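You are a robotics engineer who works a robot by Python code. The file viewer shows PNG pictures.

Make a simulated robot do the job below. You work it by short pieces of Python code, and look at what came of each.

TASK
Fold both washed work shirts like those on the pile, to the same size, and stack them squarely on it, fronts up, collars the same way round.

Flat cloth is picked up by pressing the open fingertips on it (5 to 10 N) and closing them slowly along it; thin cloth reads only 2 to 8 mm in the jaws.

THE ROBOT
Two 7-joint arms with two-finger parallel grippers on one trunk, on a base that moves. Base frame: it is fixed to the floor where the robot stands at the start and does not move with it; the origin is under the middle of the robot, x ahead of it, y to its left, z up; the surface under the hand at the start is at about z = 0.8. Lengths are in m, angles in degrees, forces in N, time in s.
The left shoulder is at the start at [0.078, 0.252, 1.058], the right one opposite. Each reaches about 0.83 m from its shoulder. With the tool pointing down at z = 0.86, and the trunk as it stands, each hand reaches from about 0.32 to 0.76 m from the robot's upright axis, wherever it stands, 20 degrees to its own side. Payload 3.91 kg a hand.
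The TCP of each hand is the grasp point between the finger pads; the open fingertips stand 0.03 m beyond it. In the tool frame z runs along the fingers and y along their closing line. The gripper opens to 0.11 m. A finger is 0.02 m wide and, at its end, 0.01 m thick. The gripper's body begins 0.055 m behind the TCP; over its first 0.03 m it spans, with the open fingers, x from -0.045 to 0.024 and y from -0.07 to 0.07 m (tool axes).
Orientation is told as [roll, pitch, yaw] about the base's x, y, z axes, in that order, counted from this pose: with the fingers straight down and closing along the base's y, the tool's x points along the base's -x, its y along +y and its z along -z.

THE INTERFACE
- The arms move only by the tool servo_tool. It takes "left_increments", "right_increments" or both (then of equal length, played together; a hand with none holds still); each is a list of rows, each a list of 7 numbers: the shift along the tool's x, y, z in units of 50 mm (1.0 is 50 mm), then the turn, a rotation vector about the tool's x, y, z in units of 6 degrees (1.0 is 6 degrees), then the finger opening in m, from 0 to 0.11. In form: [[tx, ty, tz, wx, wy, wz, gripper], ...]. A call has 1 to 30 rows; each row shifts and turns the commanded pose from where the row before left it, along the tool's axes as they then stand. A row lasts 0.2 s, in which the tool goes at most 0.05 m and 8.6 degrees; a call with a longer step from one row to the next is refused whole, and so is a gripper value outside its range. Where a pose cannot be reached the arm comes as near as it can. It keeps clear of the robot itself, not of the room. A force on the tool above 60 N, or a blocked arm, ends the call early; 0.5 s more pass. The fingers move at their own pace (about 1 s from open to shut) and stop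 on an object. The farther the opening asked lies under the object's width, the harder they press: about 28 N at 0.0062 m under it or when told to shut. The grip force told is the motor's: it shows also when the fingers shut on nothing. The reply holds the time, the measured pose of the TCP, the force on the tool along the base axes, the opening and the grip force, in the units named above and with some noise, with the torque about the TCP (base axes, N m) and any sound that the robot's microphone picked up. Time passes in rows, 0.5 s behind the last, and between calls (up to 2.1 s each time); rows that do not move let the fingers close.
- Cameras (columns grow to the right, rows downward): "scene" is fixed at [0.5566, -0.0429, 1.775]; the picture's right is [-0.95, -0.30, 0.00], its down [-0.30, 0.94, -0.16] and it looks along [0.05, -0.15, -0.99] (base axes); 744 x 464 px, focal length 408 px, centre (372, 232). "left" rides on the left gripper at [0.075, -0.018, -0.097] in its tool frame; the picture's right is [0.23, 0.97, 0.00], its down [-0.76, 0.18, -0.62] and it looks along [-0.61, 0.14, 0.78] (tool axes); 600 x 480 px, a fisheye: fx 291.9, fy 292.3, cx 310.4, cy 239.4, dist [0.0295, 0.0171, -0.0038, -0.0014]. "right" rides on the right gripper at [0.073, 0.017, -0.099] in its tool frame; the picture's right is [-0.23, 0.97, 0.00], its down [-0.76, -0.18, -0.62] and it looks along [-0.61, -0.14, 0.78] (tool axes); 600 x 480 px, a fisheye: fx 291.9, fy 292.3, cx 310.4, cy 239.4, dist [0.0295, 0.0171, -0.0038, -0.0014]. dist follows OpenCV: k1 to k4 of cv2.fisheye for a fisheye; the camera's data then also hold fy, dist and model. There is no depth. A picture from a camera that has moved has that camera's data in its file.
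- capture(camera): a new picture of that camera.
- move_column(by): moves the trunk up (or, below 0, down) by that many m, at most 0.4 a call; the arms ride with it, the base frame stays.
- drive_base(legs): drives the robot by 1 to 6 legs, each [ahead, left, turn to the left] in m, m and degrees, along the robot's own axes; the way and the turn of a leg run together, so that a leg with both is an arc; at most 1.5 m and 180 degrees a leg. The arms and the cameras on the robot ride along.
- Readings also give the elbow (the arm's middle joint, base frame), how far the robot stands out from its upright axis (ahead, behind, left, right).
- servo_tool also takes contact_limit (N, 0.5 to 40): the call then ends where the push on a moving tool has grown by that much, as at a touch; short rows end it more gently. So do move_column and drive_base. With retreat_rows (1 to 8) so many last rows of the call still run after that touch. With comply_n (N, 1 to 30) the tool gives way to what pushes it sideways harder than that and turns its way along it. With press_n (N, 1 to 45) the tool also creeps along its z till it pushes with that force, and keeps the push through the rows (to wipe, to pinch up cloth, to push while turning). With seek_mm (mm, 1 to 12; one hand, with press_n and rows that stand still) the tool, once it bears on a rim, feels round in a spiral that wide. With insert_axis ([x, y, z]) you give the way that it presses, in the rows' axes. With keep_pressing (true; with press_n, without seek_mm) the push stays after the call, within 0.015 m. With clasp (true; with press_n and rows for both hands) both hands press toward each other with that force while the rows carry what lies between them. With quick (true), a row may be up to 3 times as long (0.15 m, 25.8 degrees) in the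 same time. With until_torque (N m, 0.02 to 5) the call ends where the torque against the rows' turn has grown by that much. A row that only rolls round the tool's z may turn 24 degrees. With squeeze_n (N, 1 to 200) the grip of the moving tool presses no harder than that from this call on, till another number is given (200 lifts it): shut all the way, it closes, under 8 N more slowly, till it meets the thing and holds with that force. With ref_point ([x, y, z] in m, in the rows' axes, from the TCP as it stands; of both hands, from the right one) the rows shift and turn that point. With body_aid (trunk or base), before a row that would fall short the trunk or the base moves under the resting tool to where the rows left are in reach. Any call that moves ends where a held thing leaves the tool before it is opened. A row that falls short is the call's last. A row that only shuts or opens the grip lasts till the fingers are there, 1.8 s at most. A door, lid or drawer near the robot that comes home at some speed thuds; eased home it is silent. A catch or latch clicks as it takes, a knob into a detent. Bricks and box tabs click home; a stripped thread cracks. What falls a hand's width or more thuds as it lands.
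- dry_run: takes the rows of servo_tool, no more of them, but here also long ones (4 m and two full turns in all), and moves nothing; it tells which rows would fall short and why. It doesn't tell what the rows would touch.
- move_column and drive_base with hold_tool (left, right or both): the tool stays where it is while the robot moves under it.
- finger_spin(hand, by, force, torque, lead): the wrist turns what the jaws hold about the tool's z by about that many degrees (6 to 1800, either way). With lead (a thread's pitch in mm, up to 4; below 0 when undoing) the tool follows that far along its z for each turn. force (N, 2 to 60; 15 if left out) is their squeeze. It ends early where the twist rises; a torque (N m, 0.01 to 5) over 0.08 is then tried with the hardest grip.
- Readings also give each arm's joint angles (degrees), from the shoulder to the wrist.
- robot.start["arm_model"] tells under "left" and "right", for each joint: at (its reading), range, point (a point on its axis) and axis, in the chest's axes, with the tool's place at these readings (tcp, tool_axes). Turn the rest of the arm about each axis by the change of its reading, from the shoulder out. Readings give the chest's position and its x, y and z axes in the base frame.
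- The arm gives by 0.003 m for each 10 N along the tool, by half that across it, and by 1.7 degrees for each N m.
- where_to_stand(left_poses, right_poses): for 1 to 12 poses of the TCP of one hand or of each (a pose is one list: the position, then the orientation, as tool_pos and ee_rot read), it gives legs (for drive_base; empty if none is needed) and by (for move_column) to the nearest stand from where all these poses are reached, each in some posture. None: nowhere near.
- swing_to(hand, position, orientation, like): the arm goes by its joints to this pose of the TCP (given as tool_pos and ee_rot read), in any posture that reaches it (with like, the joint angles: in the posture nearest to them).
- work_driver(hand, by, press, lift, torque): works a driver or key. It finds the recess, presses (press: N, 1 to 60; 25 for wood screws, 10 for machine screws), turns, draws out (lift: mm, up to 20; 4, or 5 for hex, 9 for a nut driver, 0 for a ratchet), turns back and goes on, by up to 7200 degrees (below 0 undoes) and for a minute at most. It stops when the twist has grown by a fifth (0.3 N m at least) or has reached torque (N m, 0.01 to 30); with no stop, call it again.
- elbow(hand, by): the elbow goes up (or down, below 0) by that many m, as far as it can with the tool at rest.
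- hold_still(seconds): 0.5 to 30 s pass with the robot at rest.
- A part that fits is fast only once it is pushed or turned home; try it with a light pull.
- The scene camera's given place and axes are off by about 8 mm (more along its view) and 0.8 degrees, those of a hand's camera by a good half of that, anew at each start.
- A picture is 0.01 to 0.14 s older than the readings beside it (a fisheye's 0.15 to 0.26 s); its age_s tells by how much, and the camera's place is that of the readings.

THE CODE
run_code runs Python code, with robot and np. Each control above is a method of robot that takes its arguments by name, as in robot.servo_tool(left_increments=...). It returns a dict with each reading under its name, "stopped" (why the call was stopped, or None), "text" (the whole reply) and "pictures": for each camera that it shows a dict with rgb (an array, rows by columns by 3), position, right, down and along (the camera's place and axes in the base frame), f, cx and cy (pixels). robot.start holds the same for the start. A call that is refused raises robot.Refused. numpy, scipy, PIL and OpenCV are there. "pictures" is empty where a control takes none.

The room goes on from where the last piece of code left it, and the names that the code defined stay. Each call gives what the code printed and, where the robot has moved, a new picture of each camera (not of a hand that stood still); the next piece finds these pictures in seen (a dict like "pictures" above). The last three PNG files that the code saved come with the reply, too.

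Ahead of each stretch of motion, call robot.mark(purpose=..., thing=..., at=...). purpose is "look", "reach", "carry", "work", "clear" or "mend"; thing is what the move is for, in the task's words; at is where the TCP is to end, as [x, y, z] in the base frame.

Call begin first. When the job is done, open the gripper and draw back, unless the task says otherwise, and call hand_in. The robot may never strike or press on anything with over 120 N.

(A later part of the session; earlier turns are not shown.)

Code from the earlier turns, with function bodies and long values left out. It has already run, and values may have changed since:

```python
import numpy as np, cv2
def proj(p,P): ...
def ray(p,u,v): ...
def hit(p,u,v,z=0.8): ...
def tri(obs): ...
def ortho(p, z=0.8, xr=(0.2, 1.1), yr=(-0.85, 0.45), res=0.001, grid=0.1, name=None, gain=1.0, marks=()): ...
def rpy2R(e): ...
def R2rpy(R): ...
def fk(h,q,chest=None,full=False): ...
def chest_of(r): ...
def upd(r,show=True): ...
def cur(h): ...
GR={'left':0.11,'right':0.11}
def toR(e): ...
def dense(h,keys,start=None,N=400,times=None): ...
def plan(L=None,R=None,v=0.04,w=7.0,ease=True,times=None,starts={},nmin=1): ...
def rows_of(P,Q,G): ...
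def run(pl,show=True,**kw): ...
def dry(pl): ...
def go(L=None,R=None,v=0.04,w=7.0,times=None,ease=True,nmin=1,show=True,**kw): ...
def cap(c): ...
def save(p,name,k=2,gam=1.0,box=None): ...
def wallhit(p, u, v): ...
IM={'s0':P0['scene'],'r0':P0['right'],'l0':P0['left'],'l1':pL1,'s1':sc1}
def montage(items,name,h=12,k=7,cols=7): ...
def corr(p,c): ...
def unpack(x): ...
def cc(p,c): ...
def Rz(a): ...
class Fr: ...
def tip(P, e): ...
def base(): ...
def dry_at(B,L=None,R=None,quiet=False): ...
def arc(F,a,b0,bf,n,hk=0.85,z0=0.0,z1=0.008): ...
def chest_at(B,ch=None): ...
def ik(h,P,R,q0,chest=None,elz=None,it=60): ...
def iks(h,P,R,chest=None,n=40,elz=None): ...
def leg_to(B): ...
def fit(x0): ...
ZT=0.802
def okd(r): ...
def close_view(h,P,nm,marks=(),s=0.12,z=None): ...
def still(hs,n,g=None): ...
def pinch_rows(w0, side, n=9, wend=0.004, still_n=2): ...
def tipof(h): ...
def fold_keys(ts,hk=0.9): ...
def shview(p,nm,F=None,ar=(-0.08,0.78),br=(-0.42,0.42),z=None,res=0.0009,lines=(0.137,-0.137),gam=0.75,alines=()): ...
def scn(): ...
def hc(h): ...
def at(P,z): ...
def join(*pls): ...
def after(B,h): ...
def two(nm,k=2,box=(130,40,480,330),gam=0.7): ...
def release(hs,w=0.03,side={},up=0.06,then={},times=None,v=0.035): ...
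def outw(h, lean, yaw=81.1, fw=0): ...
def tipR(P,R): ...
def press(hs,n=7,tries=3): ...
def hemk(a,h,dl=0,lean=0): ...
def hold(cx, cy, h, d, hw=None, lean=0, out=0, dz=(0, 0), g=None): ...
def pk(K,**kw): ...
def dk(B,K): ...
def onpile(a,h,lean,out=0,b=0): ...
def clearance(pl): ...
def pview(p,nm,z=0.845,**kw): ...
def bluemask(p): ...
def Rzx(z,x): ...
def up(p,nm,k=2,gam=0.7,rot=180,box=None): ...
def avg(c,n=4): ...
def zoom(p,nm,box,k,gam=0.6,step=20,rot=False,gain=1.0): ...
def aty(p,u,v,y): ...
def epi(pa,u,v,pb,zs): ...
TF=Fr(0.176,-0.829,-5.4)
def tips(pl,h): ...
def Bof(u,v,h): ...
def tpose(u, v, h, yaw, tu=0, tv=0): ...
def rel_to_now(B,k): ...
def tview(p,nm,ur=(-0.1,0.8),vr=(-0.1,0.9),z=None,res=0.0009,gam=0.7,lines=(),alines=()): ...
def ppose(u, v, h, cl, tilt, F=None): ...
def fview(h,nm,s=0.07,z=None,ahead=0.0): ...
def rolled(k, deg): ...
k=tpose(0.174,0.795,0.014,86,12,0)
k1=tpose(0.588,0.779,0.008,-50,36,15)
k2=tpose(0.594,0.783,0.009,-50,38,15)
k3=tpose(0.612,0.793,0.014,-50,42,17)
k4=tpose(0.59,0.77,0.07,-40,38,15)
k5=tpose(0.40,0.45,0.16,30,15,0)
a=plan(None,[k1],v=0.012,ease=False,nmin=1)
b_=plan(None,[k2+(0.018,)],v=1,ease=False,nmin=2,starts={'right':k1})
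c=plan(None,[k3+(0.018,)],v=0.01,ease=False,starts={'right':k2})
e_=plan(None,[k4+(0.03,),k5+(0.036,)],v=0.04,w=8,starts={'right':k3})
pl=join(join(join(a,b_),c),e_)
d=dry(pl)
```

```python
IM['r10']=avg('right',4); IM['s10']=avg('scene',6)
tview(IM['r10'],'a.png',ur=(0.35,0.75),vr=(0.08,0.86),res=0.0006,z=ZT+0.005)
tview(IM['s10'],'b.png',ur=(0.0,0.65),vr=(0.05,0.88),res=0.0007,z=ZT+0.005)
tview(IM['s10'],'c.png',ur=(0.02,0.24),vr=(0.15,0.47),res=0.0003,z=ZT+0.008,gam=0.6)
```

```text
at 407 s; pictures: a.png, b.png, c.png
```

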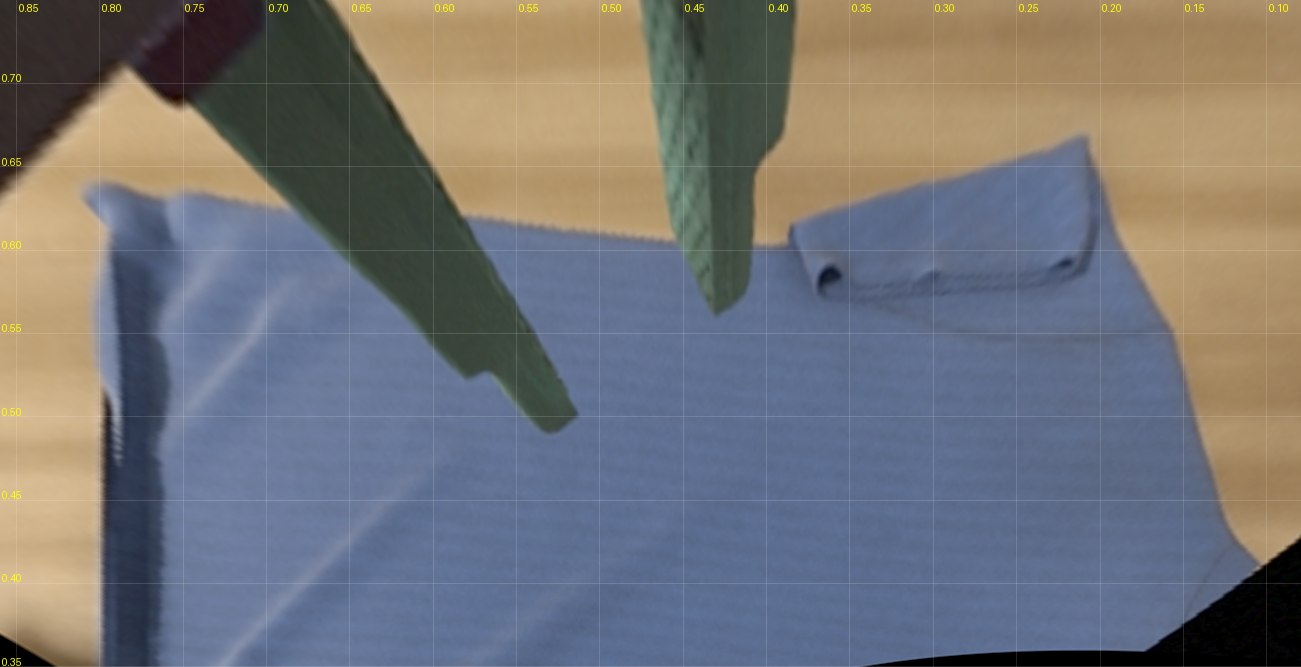

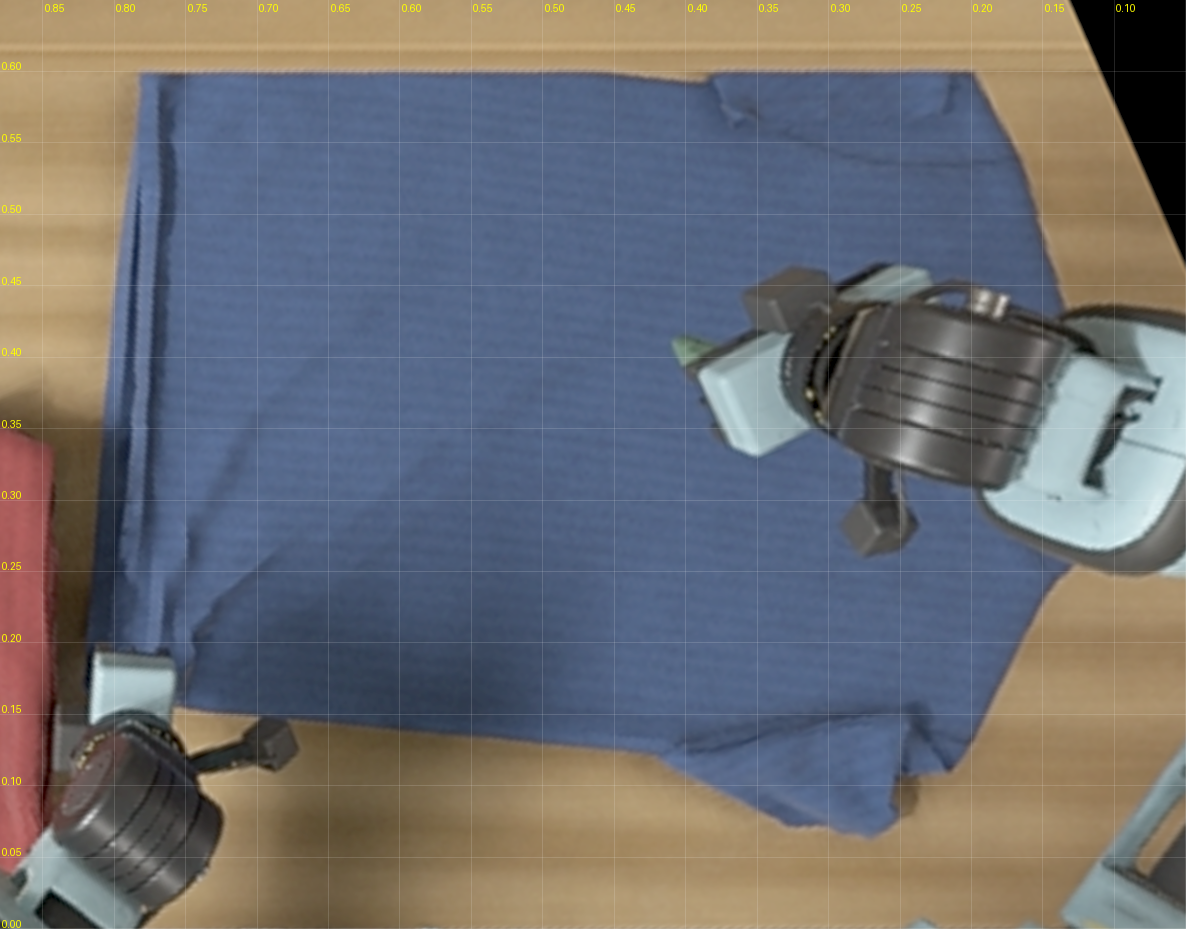

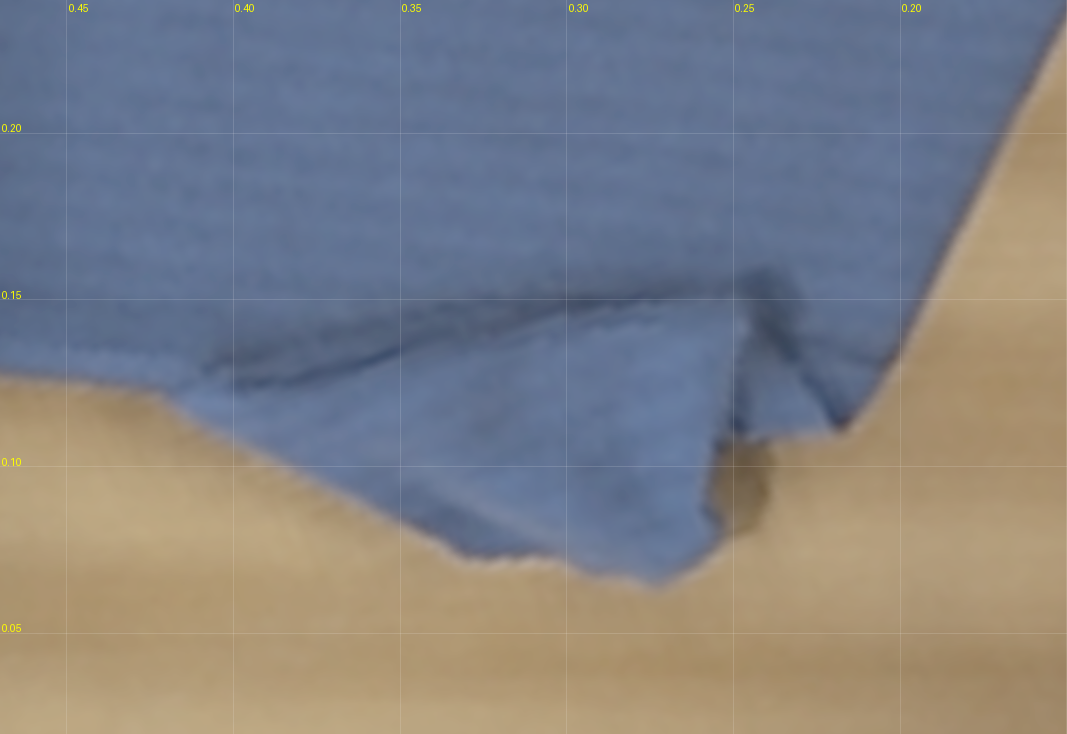

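```python
B5=Bof(-0.41,0.53,0)
robot.mark(purpose='reach',thing='blue shirt, near sleeve',at=after(B5,'right'))
r=upd(robot.drive_base(legs=[leg_to(B5)],hold_tool='left'))
for h in ('left','right'): print(h,TF.inv(tipof(h)).round(3))
print(TF.inv(base()[:2]),base()[2]-TF.th)
if not r['stopped']:
    k=ppose(0.082,0.290,0.04,172,0)+(0.036,)
    pl=plan(None,[k],v=0.04,w=8); d=dry(pl)
    if okd(d):
        robot.mark(purpose='reach',thing='blue shirt, near sleeve',at=k[0].tolist())
        run(pl); IM['r11']=fview('right','a.png',z=ZT+0.006,s=0.09)
```

```text
t 413.0 stopped: None
  left [0.4171, -0.0508, 0.8452] [-11.9, -1.0, 81.4] F [-0.2, -0.6, 0.1] w 0.0041 g 4.4 q [119.4, 48.5, -90.6, 99.1, -102.0, 80.1, -42.1] el [0.179, 0.188, 1.046]
  right [0.2472, -0.7387, 0.9907] [-7.8, -13.0, -14.5] F [-0.1, -0.3, -0.1] w 0.0368 g 0.0 q [150.1, 75.8, -101.1, 113.8, 87.5, -98.6, 46.4] el [-0.0529, -0.844, 1.1049]
   robot x, y, heading: [-0.1857, -0.2661, -5.0] | stops so far: 1
left [0.173 0.798 0.816]
right [0.068 0.092 0.959]
[-0.41306833  0.52636285  0.        ] 0.40000000000000036
13 rows: every row is in reach
t 416.1 stopped: None
  left [0.4167, -0.0509, 0.8454] [-11.9, -1.0, 81.4] F [-0.1, -0.7, 0.2] w 0.0041 g 4.7 q [119.3, 48.4, -90.7, 99.0, -102.1, 80.0, -42.1] el [0.179, 0.188, 1.0471]
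  right [0.2845, -0.5471, 0.8719] [-0.1, 0.0, 76.7] F [0.2, -0.1, -0.1] w 0.0368 g 0.2 q [133.0, 50.6, -103.1, 111.4, 94.5, -83.0, -21.9] el [0.0841, -0.7792, 1.097]
   right joints allow a turn about the tool's z of: [190.0, -150.0] | robot x, y, heading: [-0.1858, -0.2661, -5.0] | stops so far: 1
right lands at [0.0816 0.2908 0.808 ]
at 416 s; pictures: scene, right, a.png
```

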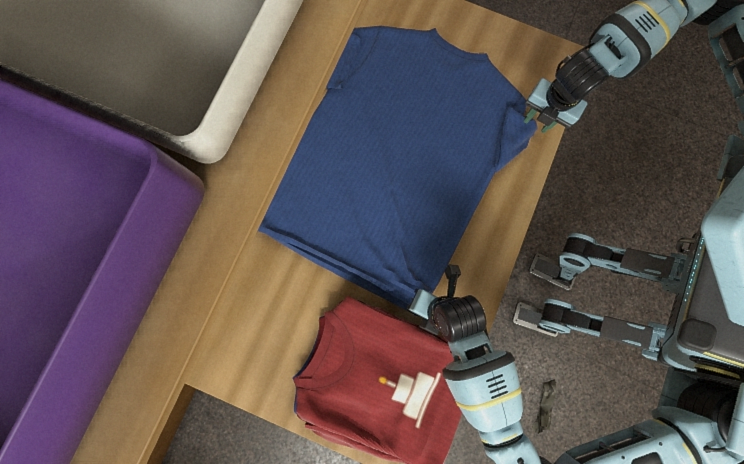

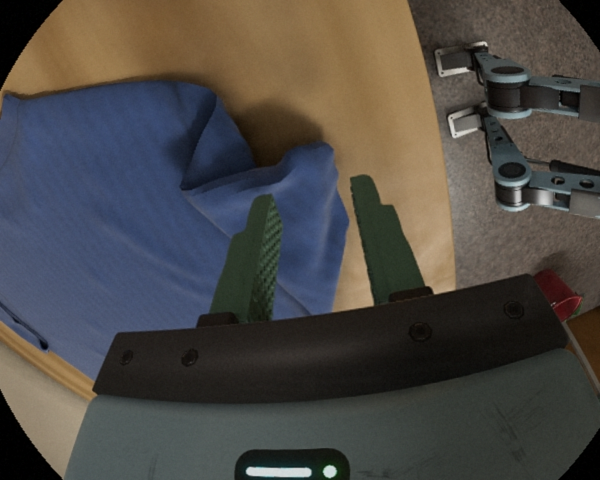

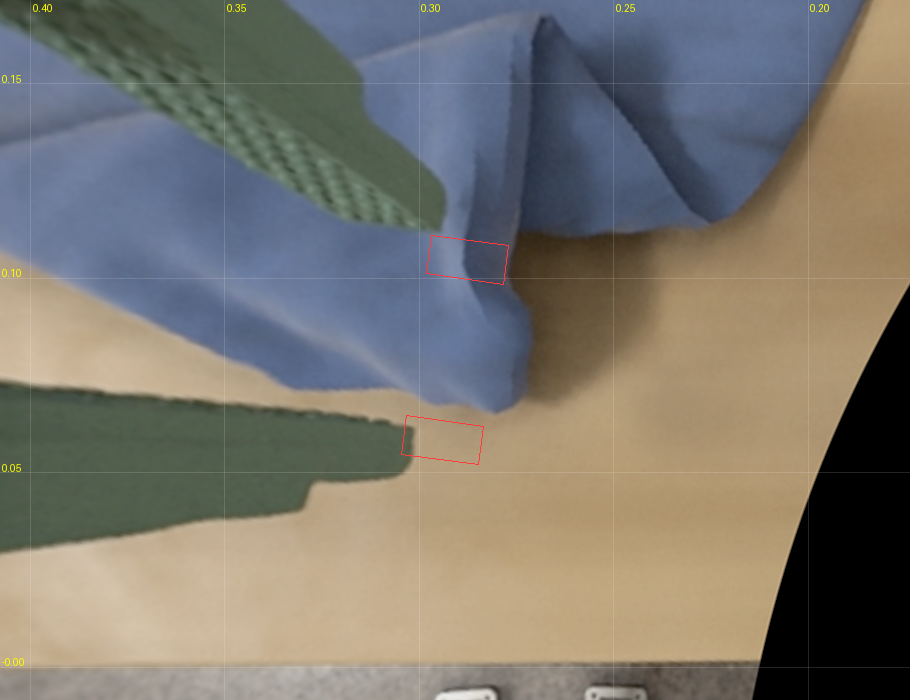

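```python
k=ppose(0.0865,0.298,0.008,174,0)
robot.mark(purpose='reach',thing='blue shirt, near sleeve',at=k[0].tolist())
go(None,[k+(0.04,)],v=0.02,show=False)
press(['right'],7)
r=upd(robot.servo_tool(right_increments=pinch_rows(0.04,-1),press_n=7)); GR['right']=0
print(TF.inv(tipof('right')))
```

```text
t 418.1 stopped: None
  left [0.4166, -0.0504, 0.8456] [-12.0, -1.0, 81.4] F [-0.1, -0.6, 0.0] w 0.0041 g 4.7 q [119.3, 48.4, -90.7, 99.0, -102.0, 80.0, -42.1] el [0.179, 0.188, 1.0471]
  right [0.2904, -0.5414, 0.8353] [-0.3, -0.1, 78.5] F [0.0, 0.0, 5.6] w 0.0398 g 0.1 q [129.9, 48.8, -105.6, 109.9, 91.0, -78.8, -23.0] el [0.0928, -0.773, 1.083]
   right joints allow a turn about the tool's z of: [190.0, -140.0] | robot x, y, heading: [-0.1858, -0.2661, -5.0] | stops so far: 1
t 421.0 stopped: None
  left [0.4165, -0.0504, 0.8458] [-12.0, -1.0, 81.4] F [0.1, -0.4, 0.1] w 0.0041 g 4.7 q [119.3, 48.4, -90.7, 99.0, -102.0, 80.0, -42.1] el [0.179, 0.188, 1.0471]
  right [0.3076, -0.5448, 0.8342] [-0.3, -0.1, 78.5] F [-1.3, 0.4, 8.1] w 0.0041 g 27.8 q [129.1, 47.3, -105.0, 105.7, 91.5, -78.9, -25.8] el [0.1001, -0.7672, 1.081]
   right joints allow a turn about the tool's z of: [200.0, -140.0] | robot x, y, heading: [-0.1858, -0.2661, -5.0] | stops so far: 1
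[0.10443213 0.29535874 0.804183  ]
at 421 s; pictures: scene, right
```

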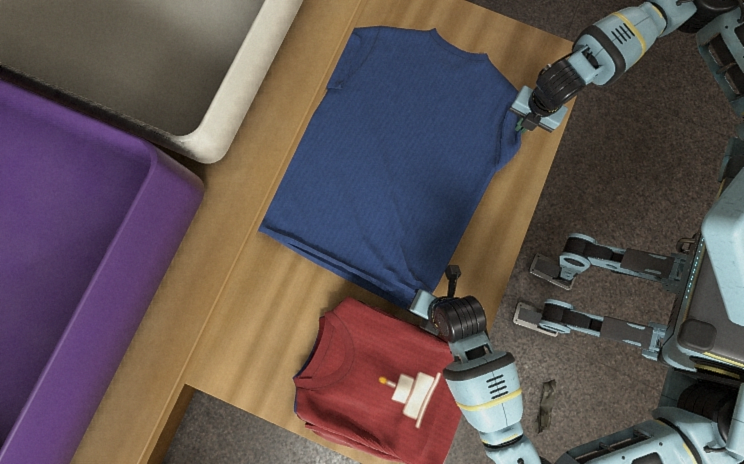

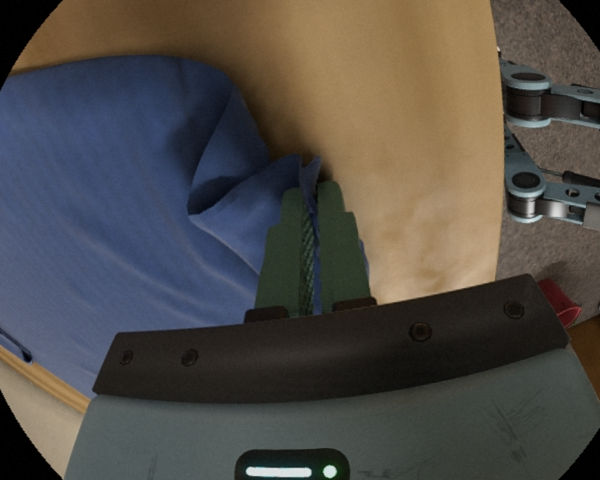

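```python
KL=[tpose(0.165,0.797,0.018,86,12,0),tpose(0.138,0.788,0.022,88,12,0),tpose(0.046,0.764,0.022,90,12,0)]
KR=[tpose(0.075,0.306,0.028,86,5,0),tpose(0.036,0.314,0.026,90,8,0),tpose(-0.04,0.276,0.022,95,8,0)]
pl=plan(KL,KR,v=0.02,w=5,times=[1,2,4.5]); d=dry(pl)
if okd(d):
    robot.mark(purpose='work',thing='blue shirt, draw it nearer and square',at=KR[-1][0].tolist())
    r=run(pl)
    IM['s11']=avg('scene',4); tview(IM['s11'],'b.png',ur=(-0.12,0.65),vr=(0.0,0.88),res=0.0008,z=ZT+0.005)
```

```text
11 rows: every row is in reach
t 423.5 stopped: None
  left [0.2878, -0.0724, 0.8536] [-11.7, -0.1, 84.6] F [-0.1, -0.5, 0.1] w 0.0041 g 4.7 q [120.3, 56.5, -90.9, 128.0, -103.8, 84.9, -18.3] el [0.148, 0.2231, 1.048]
  right [0.1583, -0.5507, 0.8516] [-7.2, 0.8, 89.4] F [0.7, 0.3, -0.1] w 0.0039 g 28.0 q [133.8, 66.1, -106.4, 142.8, 80.7, -81.2, -17.2] el [0.0092, -0.8267, 1.0799]
   left joints allow a turn about the tool's z of: [150.0, -190.0] | right joints allow a turn about the tool's z of: [190.0, -150.0] | robot x, y, heading: [-0.1858, -0.2661, -5.0] | stops so far: 1
at 425 s; pictures: scene, right, left, b.png
```

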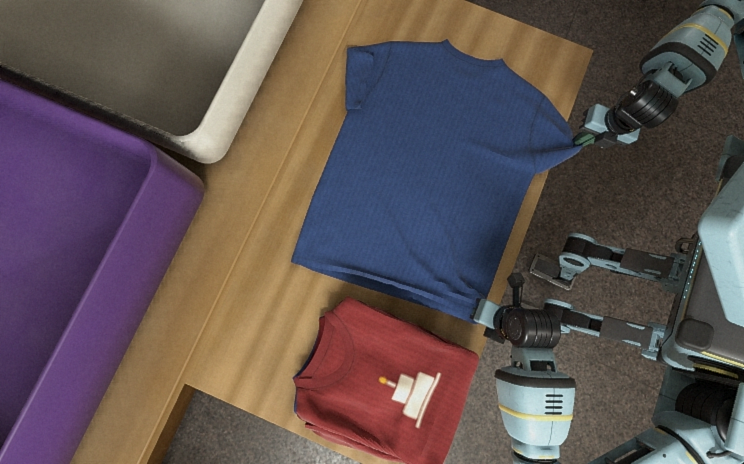

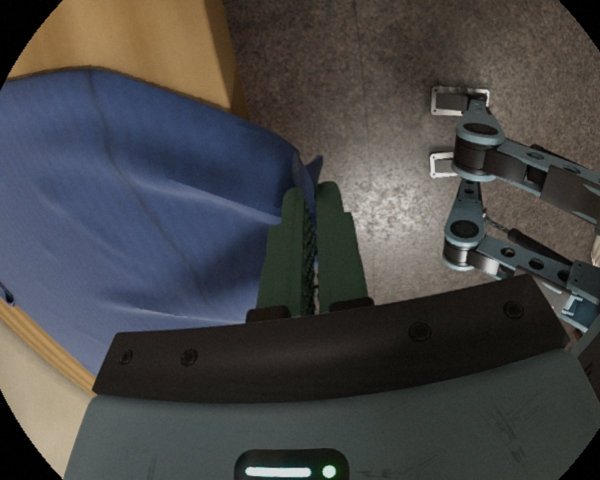

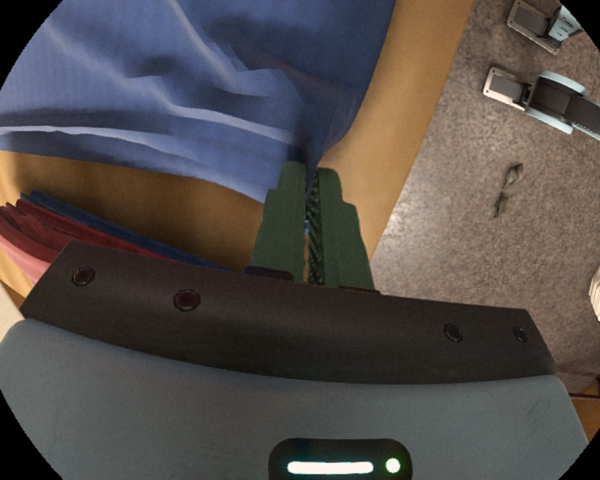

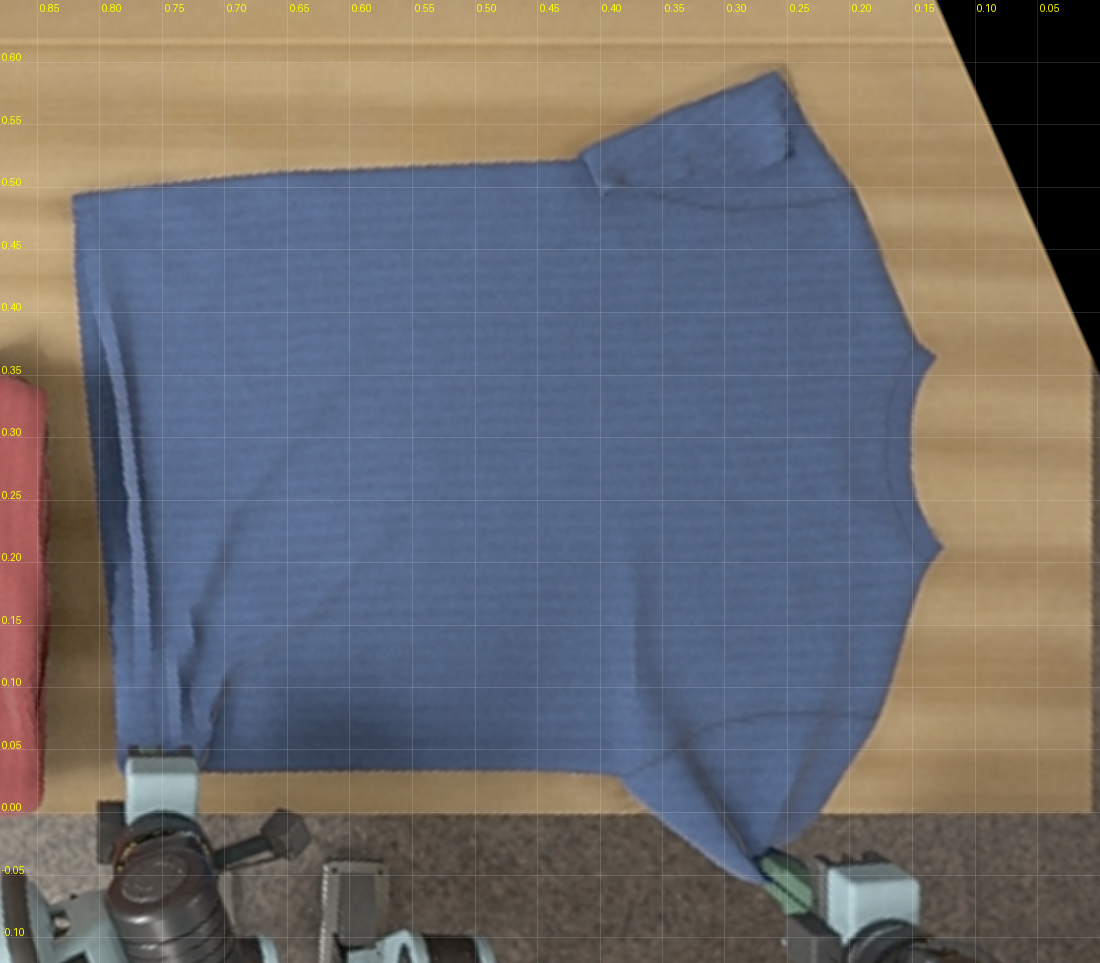

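```python
o=TF(0.263,0.802); SB=Fr(o[0],o[1],TF.th-87.9)
def sp(a,b,h,yaw,tu=0,tv=0):
    q=TF.inv(SB(a,b)); return tpose(q[0],q[1],h,yaw,tu,tv)
for h in ('left','right'): print(h,SB.inv(tipof(h)).round(3))
aL=SB.inv(tipof('left'))[0]; aR=SB.inv(tipof('right'))[0]
KL=[sp(aL,-0.180,0.043,91,8),sp(aL,-0.140,0.06,92,3),sp(aL,-0.100,0.042,92,0),sp(aL,-0.068,0.018,92,0)]
KR=[sp(aR,-0.235,0.08,94,6),sp(aR,-0.140,0.13,93,5),sp(aR,-0.055,0.085,92,10),sp(aR,0.018,0.026,92,16)]
pl=plan(KL,KR,v=0.026,w=5,times=[1,2,3,4]); d=dry(pl)
if okd(d):
    robot.mark(purpose='work',thing='blue shirt, fold the near side over',at=KR[-1][0].tolist())
    r=run(pl)
    IM['s12']=avg('scene',4); shview(IM['s12'],'b.png',SB,(-0.06,0.74),(-0.3,0.36),ZT+0.008,0.0008)
```

```text
left [ 0.03  -0.218  0.824]
right [ 0.515 -0.322  0.822]
17 rows: every row is in reach
t 428.8 stopped: None
  left [0.4429, -0.0816, 0.8497] [-0.3, 0.1, 86.6] F [-0.4, -0.6, 0.1] w 0.0041 g 4.7 q [119.4, 36.5, -88.5, 80.1, -92.5, 89.0, -44.8] el [0.2171, 0.1288, 1.0451]
  right [0.4932, -0.5685, 0.8587] [-16.6, 0.6, 86.6] F [-0.3, -0.1, 0.0] w 0.0039 g 28.5 q [126.6, 30.9, -101.5, 67.1, 86.7, -69.6, -53.7] el [0.161, -0.6918, 1.0749]
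   left joints allow a turn about the tool's z of: [120.0, -210.0] | right joints allow a turn about the tool's z of: [220.0, -110.0] | robot x, y, heading: [-0.1858, -0.2661, -5.0] | stops so far: 1
at 429 s; pictures: scene, right, left, b.png
```

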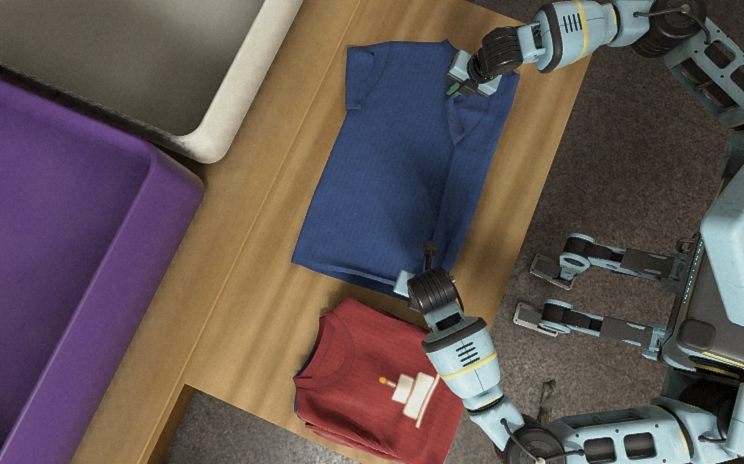

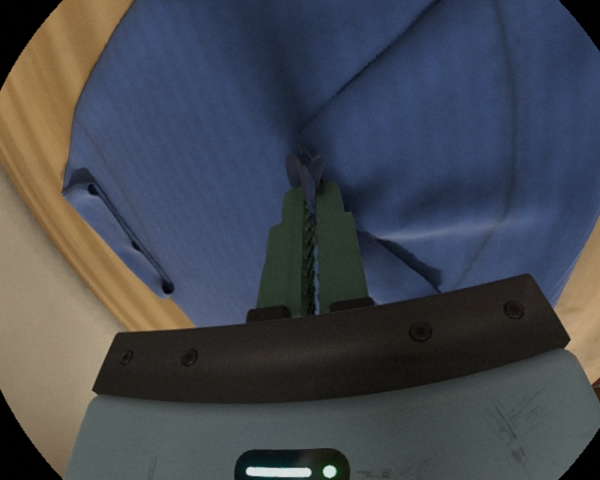

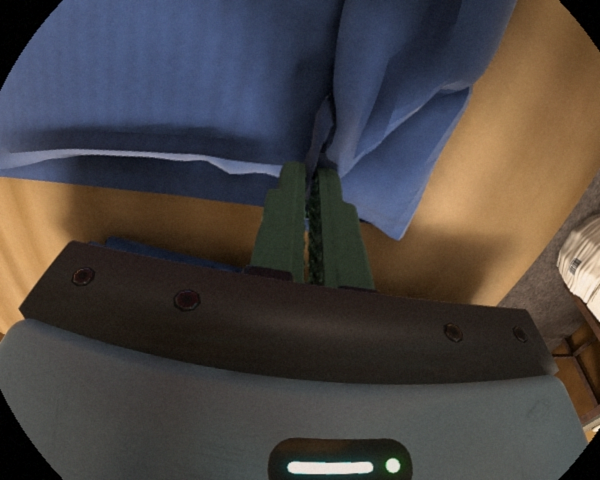

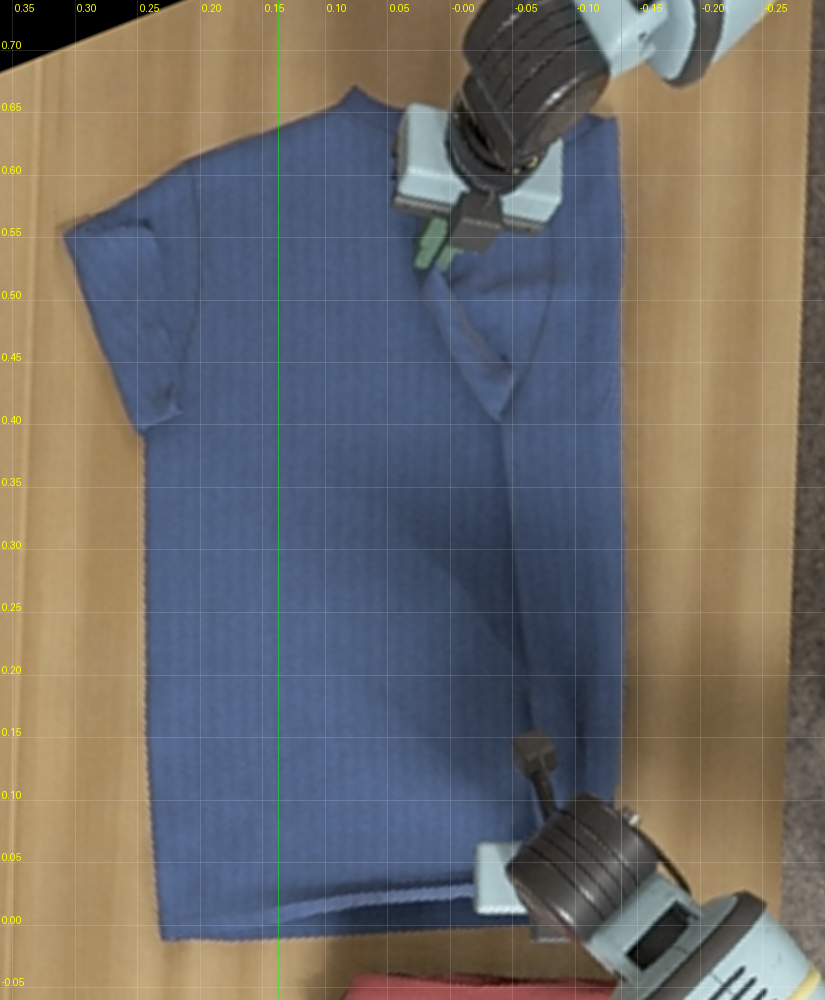

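```python
IM['l12']=avg('left',3); shview(IM['l12'],'a.png',SB,(-0.05,0.2),(-0.2,0.05),ZT+0.008,0.0003)
IM['r12']=avg('right',3); shview(IM['r12'],'c.png',SB,(0.36,0.70),(-0.2,0.12),ZT+0.008,0.0004)
```

```text
at 429 s; pictures: a.png, c.png
```

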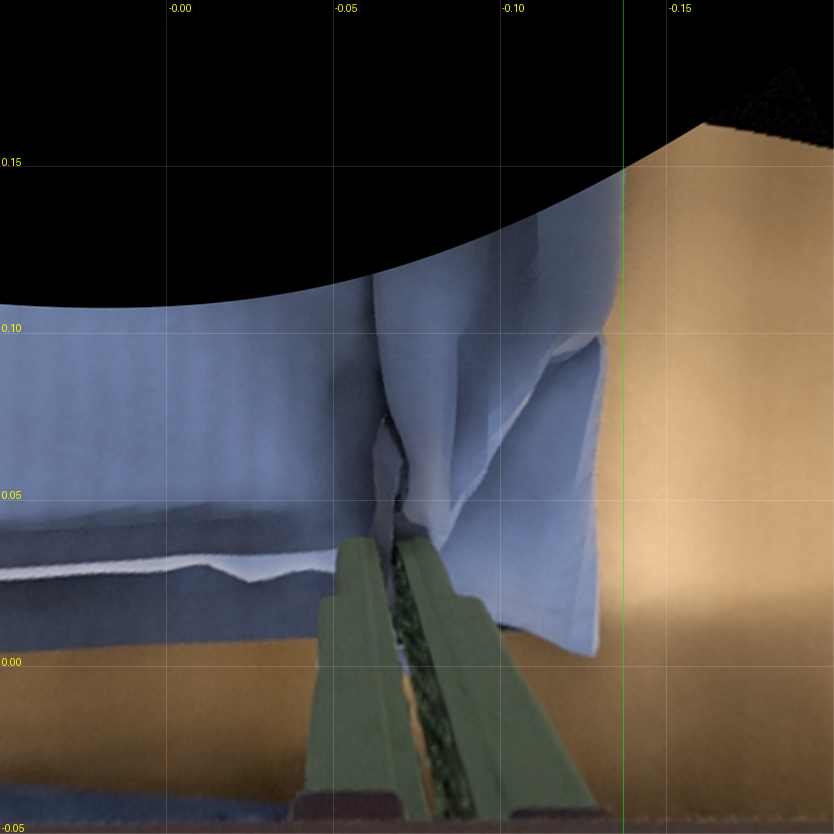

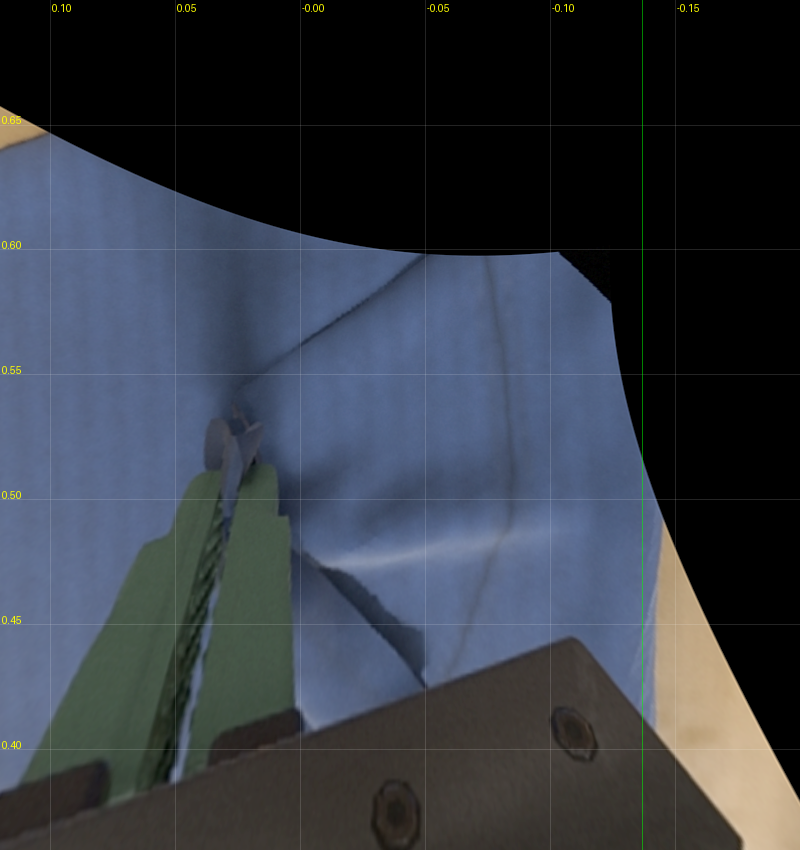

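```python
def sq(a,b): return TF.inv(SB(a,b))[:2]
eN=np.array([np.cos(np.radians(22)),np.sin(np.radians(22))])
cR=sq(0.515,0.294)-0.018*eN; cL=sq(0.022,0.231)-np.array([0.016,0]); print(cR,cL)
for B in [(-0.175,0.55,10),(-0.19,0.56,12),(-0.2,0.56,10),(-0.2,0.58,14)]:
    for tl in (0,-15):
        kR=ppose(*cR,0.0,202,tl); kL=ppose(*cL,0.0,180,0)
        r_=dry_at(Bof(*B),[kL],[kR],quiet=True); print(B,tl,(TF.R.T@kR[1][:,2]).round(2),r_['text'][:230])
```

```text
[0.55898475 0.29137621] [0.47865102 0.78847947]
(-0.175, 0.55, 10) 0 [ 0.  0. -1.] every row is in reach
(-0.175, 0.55, 10) -15 [ 0.1  -0.24 -0.97] every row is in reach
(-0.19, 0.56, 12) 0 [ 0.  0. -1.] every row is in reach
(-0.19, 0.56, 12) -15 [ 0.1  -0.24 -0.97] every row is in reach
(-0.2, 0.56, 10) 0 [ 0.  0. -1.] left hand would fall short: row 1 (row 1: the arm is stretched; short by 0.003 m and 0.0 degrees; the last pose is in reach with the trunk moved by -0.05 m; with body_aid the robot looks for a place from which the rows are in reac
(-0.2, 0.56, 10) -15 [ 0.1  -0.24 -0.97] left hand would fall short: row 1 (row 1: the arm is stretched; short by 0.003 m and 0.0 degrees; the last pose is in reach with the trunk moved by -0.05 m; with body_aid the robot looks for a place from which the rows are in reac
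(-0.2, 0.58, 14) 0 [ 0.  0. -1.] left hand would fall short: row 1 (row 1: the arm is stretched; short by 0.032 m and 2.0 degrees; no clear posture reaches the last pose from here; it does with the base 0.1 m ahead and 0.0 to the left; it does with the tool turne
(-0.2, 0.58, 14) -15 [ 0.1  -0.24 -0.97] left hand would fall short: row 1 (row 1: the arm is stretched; short by 0.032 m and 2.0 degrees; no clear posture reaches the last pose from here; it does with the base 0.1 m ahead and 0.0 to the left; it does with the tool turne
at 429 s; pictures: scene
```

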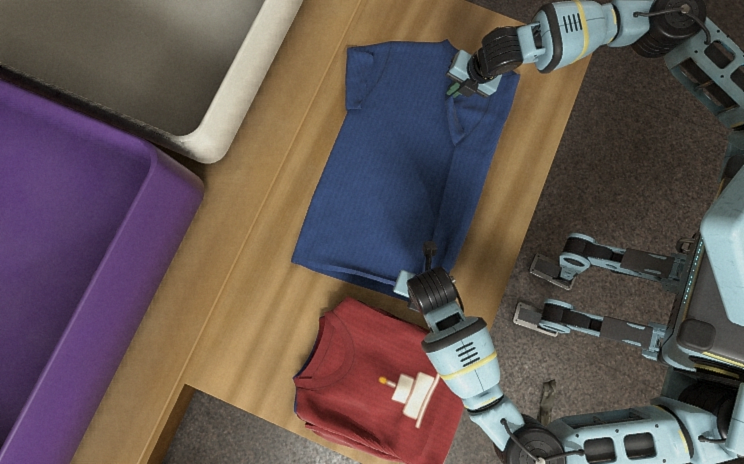

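```python
B6=Bof(-0.182,0.55,9)
robot.mark(purpose='work',thing='blue shirt, fold the near side over',at=sp(aR,0.022,0.013,92,16)[0].tolist())
go([sp(aL,-0.068,0.008,92,0)],[sp(aR,0.024,0.013,92,14)],v=0.01,ease=False,show=False)
pR=ppose(*cR,0.06,202,0); pL=ppose(*cL,0.06,180,0)
tl=rel_to_now(B6,pL)+(0.036,); tr=rel_to_now(B6,pR)+(0.044,)
pl=release(['left','right'],0.03,{'left':-1,'right':-1},0.05,{'left':[tl],'right':[tr]},v=0.035); d=dry(pl)
if okd(d):
    robot.mark(purpose='clear',thing='blue shirt, near flap',at=tr[0].tolist())
    r=run(pl)
    IM['s13']=avg('scene',3); shview(IM['s13'],'b.png',SB,(-0.06,0.74),(-0.3,0.36),ZT+0.008,0.0008)
```

```text
10 rows: every row is in reach
t 432.5 stopped: None
  left [0.5135, -0.1952, 0.8906] [0.3, -0.1, 76.0] F [0.0, -0.8, -0.2] w 0.035 g 0.0 q [123.7, 7.5, -87.0, 39.6, -91.6, 93.2, -66.9] el [0.252, -0.0341, 1.0659]
  right [0.4712, -0.6971, 0.8911] [0.1, -0.2, 98.2] F [0.5, -0.6, 0.6] w 0.0433 g 0.1 q [128.0, 30.3, -99.8, 39.6, 98.6, -89.2, -94.2] el [0.163, -0.689, 1.0821]
   left joints allow a turn about the tool's z of: [100.0, -240.0] | right joints allow a turn about the tool's z of: [270.0, -70.0] | robot x, y, heading: [-0.1858, -0.266, -5.0] | stops so far: 1
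at 432 s; pictures: scene, right, left, b.png
```

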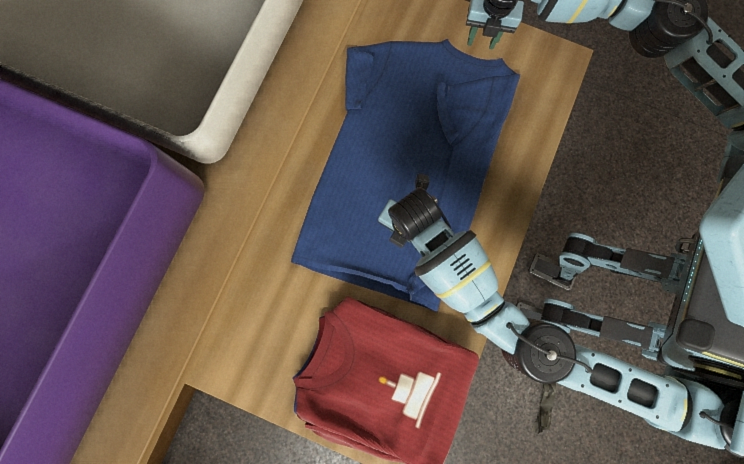

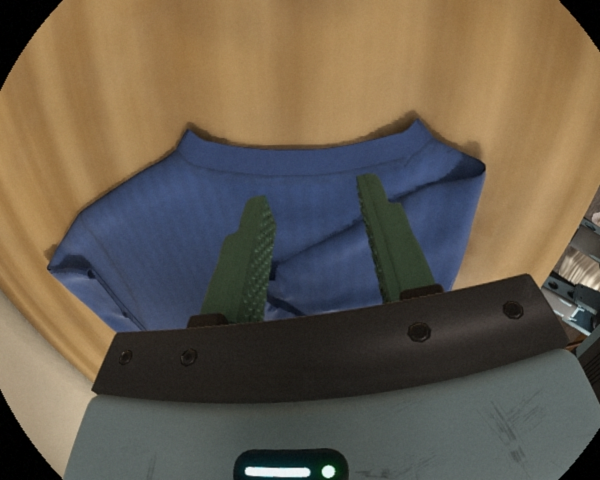

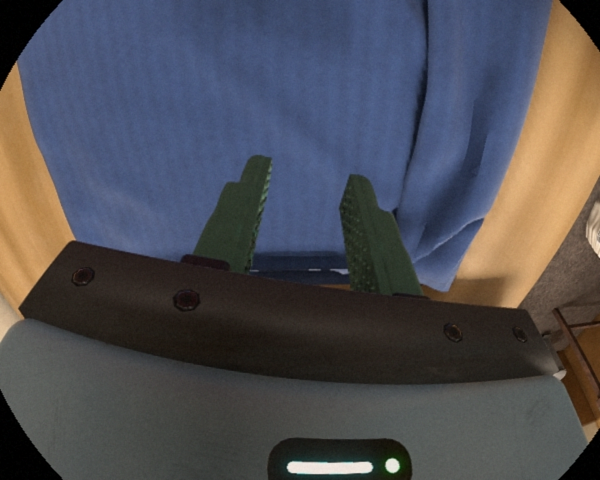

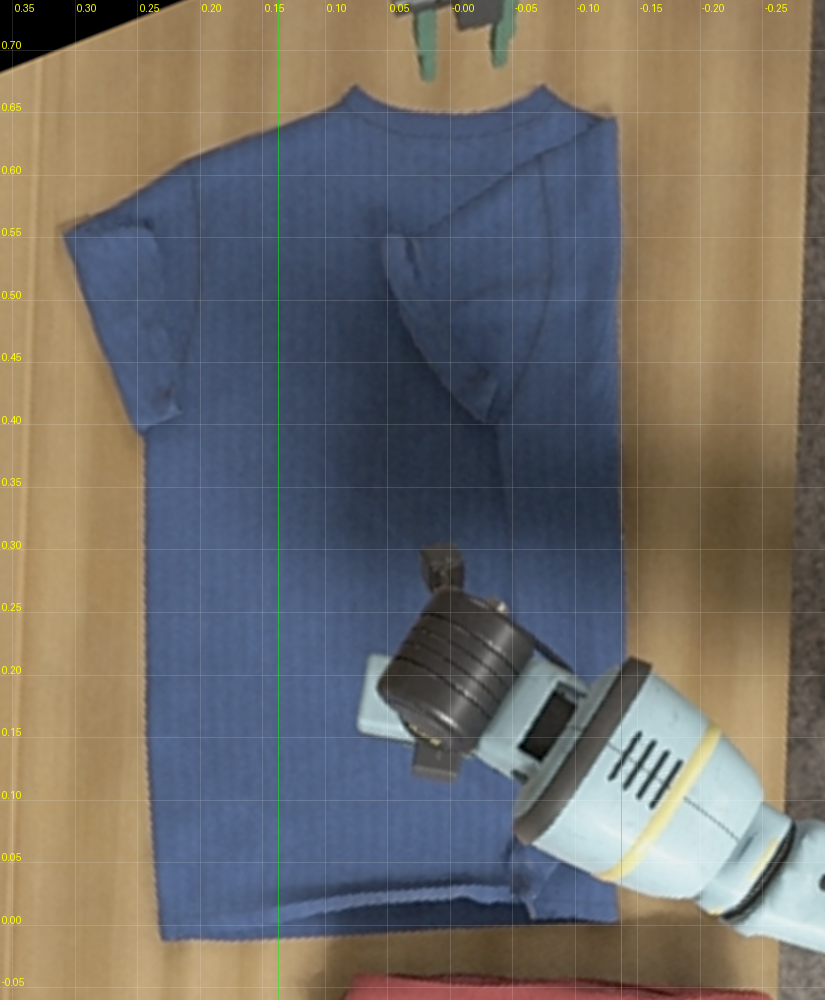

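```python
robot.mark(purpose='reach',thing='blue shirt, far side',at=pR[0].tolist())
r=upd(robot.drive_base(legs=[leg_to(B6)]))
print(TF.inv(base()[:2]),base()[2]-TF.th)
if not r['stopped']:
    kR=ppose(*cR,0.025,202,0); kL=ppose(*cL,0.018,180,0)
    pl=plan([kL+(0.036,)],[kR+(0.044,)],v=0.02); d=dry(pl)
    if okd(d):
        run(pl); IM['l14']=fview('left','a.png',z=ZT-0.002); IM['r14']=fview('right','c.png',z=ZT+0.006)
```

```text
t 434.6 stopped: None
  left [0.7329, -0.0886, 0.8905] [0.3, 0.0, 84.7] F [0.1, -0.4, -0.2] w 0.035 g 0.1 q [123.6, 7.6, -87.0, 39.8, -91.6, 93.1, -66.8] el [0.4491, 0.0311, 1.0661]
  right [0.7662, -0.5914, 0.8915] [0.1, -0.1, 106.7] F [0.1, 0.0, -0.1] w 0.0433 g 0.0 q [128.0, 30.2, -99.8, 39.6, 98.6, -89.2, -94.1] el [0.46, -0.63, 1.082]
   robot x, y, heading: [0.0543, -0.2619, 3.7] | stops so far: 1
[-0.17452872  0.55313021  0.        ] 9.100000000000001
4 rows: every row is in reach
t 436.3 stopped: None
  left [0.7258, -0.0888, 0.8503] [0.2, 0.0, 84.7] F [-0.4, -0.3, 0.0] w 0.035 g 0.1 q [120.0, 9.8, -87.9, 44.6, -92.8, 89.6, -64.2] el [0.448, 0.044, 1.0449]
  right [0.7603, -0.5913, 0.8574] [0.0, -0.2, 106.7] F [0.5, -0.3, 0.0] w 0.0433 g 0.1 q [124.9, 32.4, -99.3, 43.9, 97.3, -85.9, -92.0] el [0.4559, -0.6419, 1.066]
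   left joints allow a turn about the tool's z of: [100.0, -230.0] | right joints allow a turn about the tool's z of: [260.0, -80.0] | robot x, y, heading: [0.0547, -0.2619, 3.7] | stops so far: 1
left lands at [0.4775 0.7887 0.8   ]
right lands at [0.5593 0.2918 0.808 ]
at 436 s; pictures: scene, right, left, a.png, c.png
```

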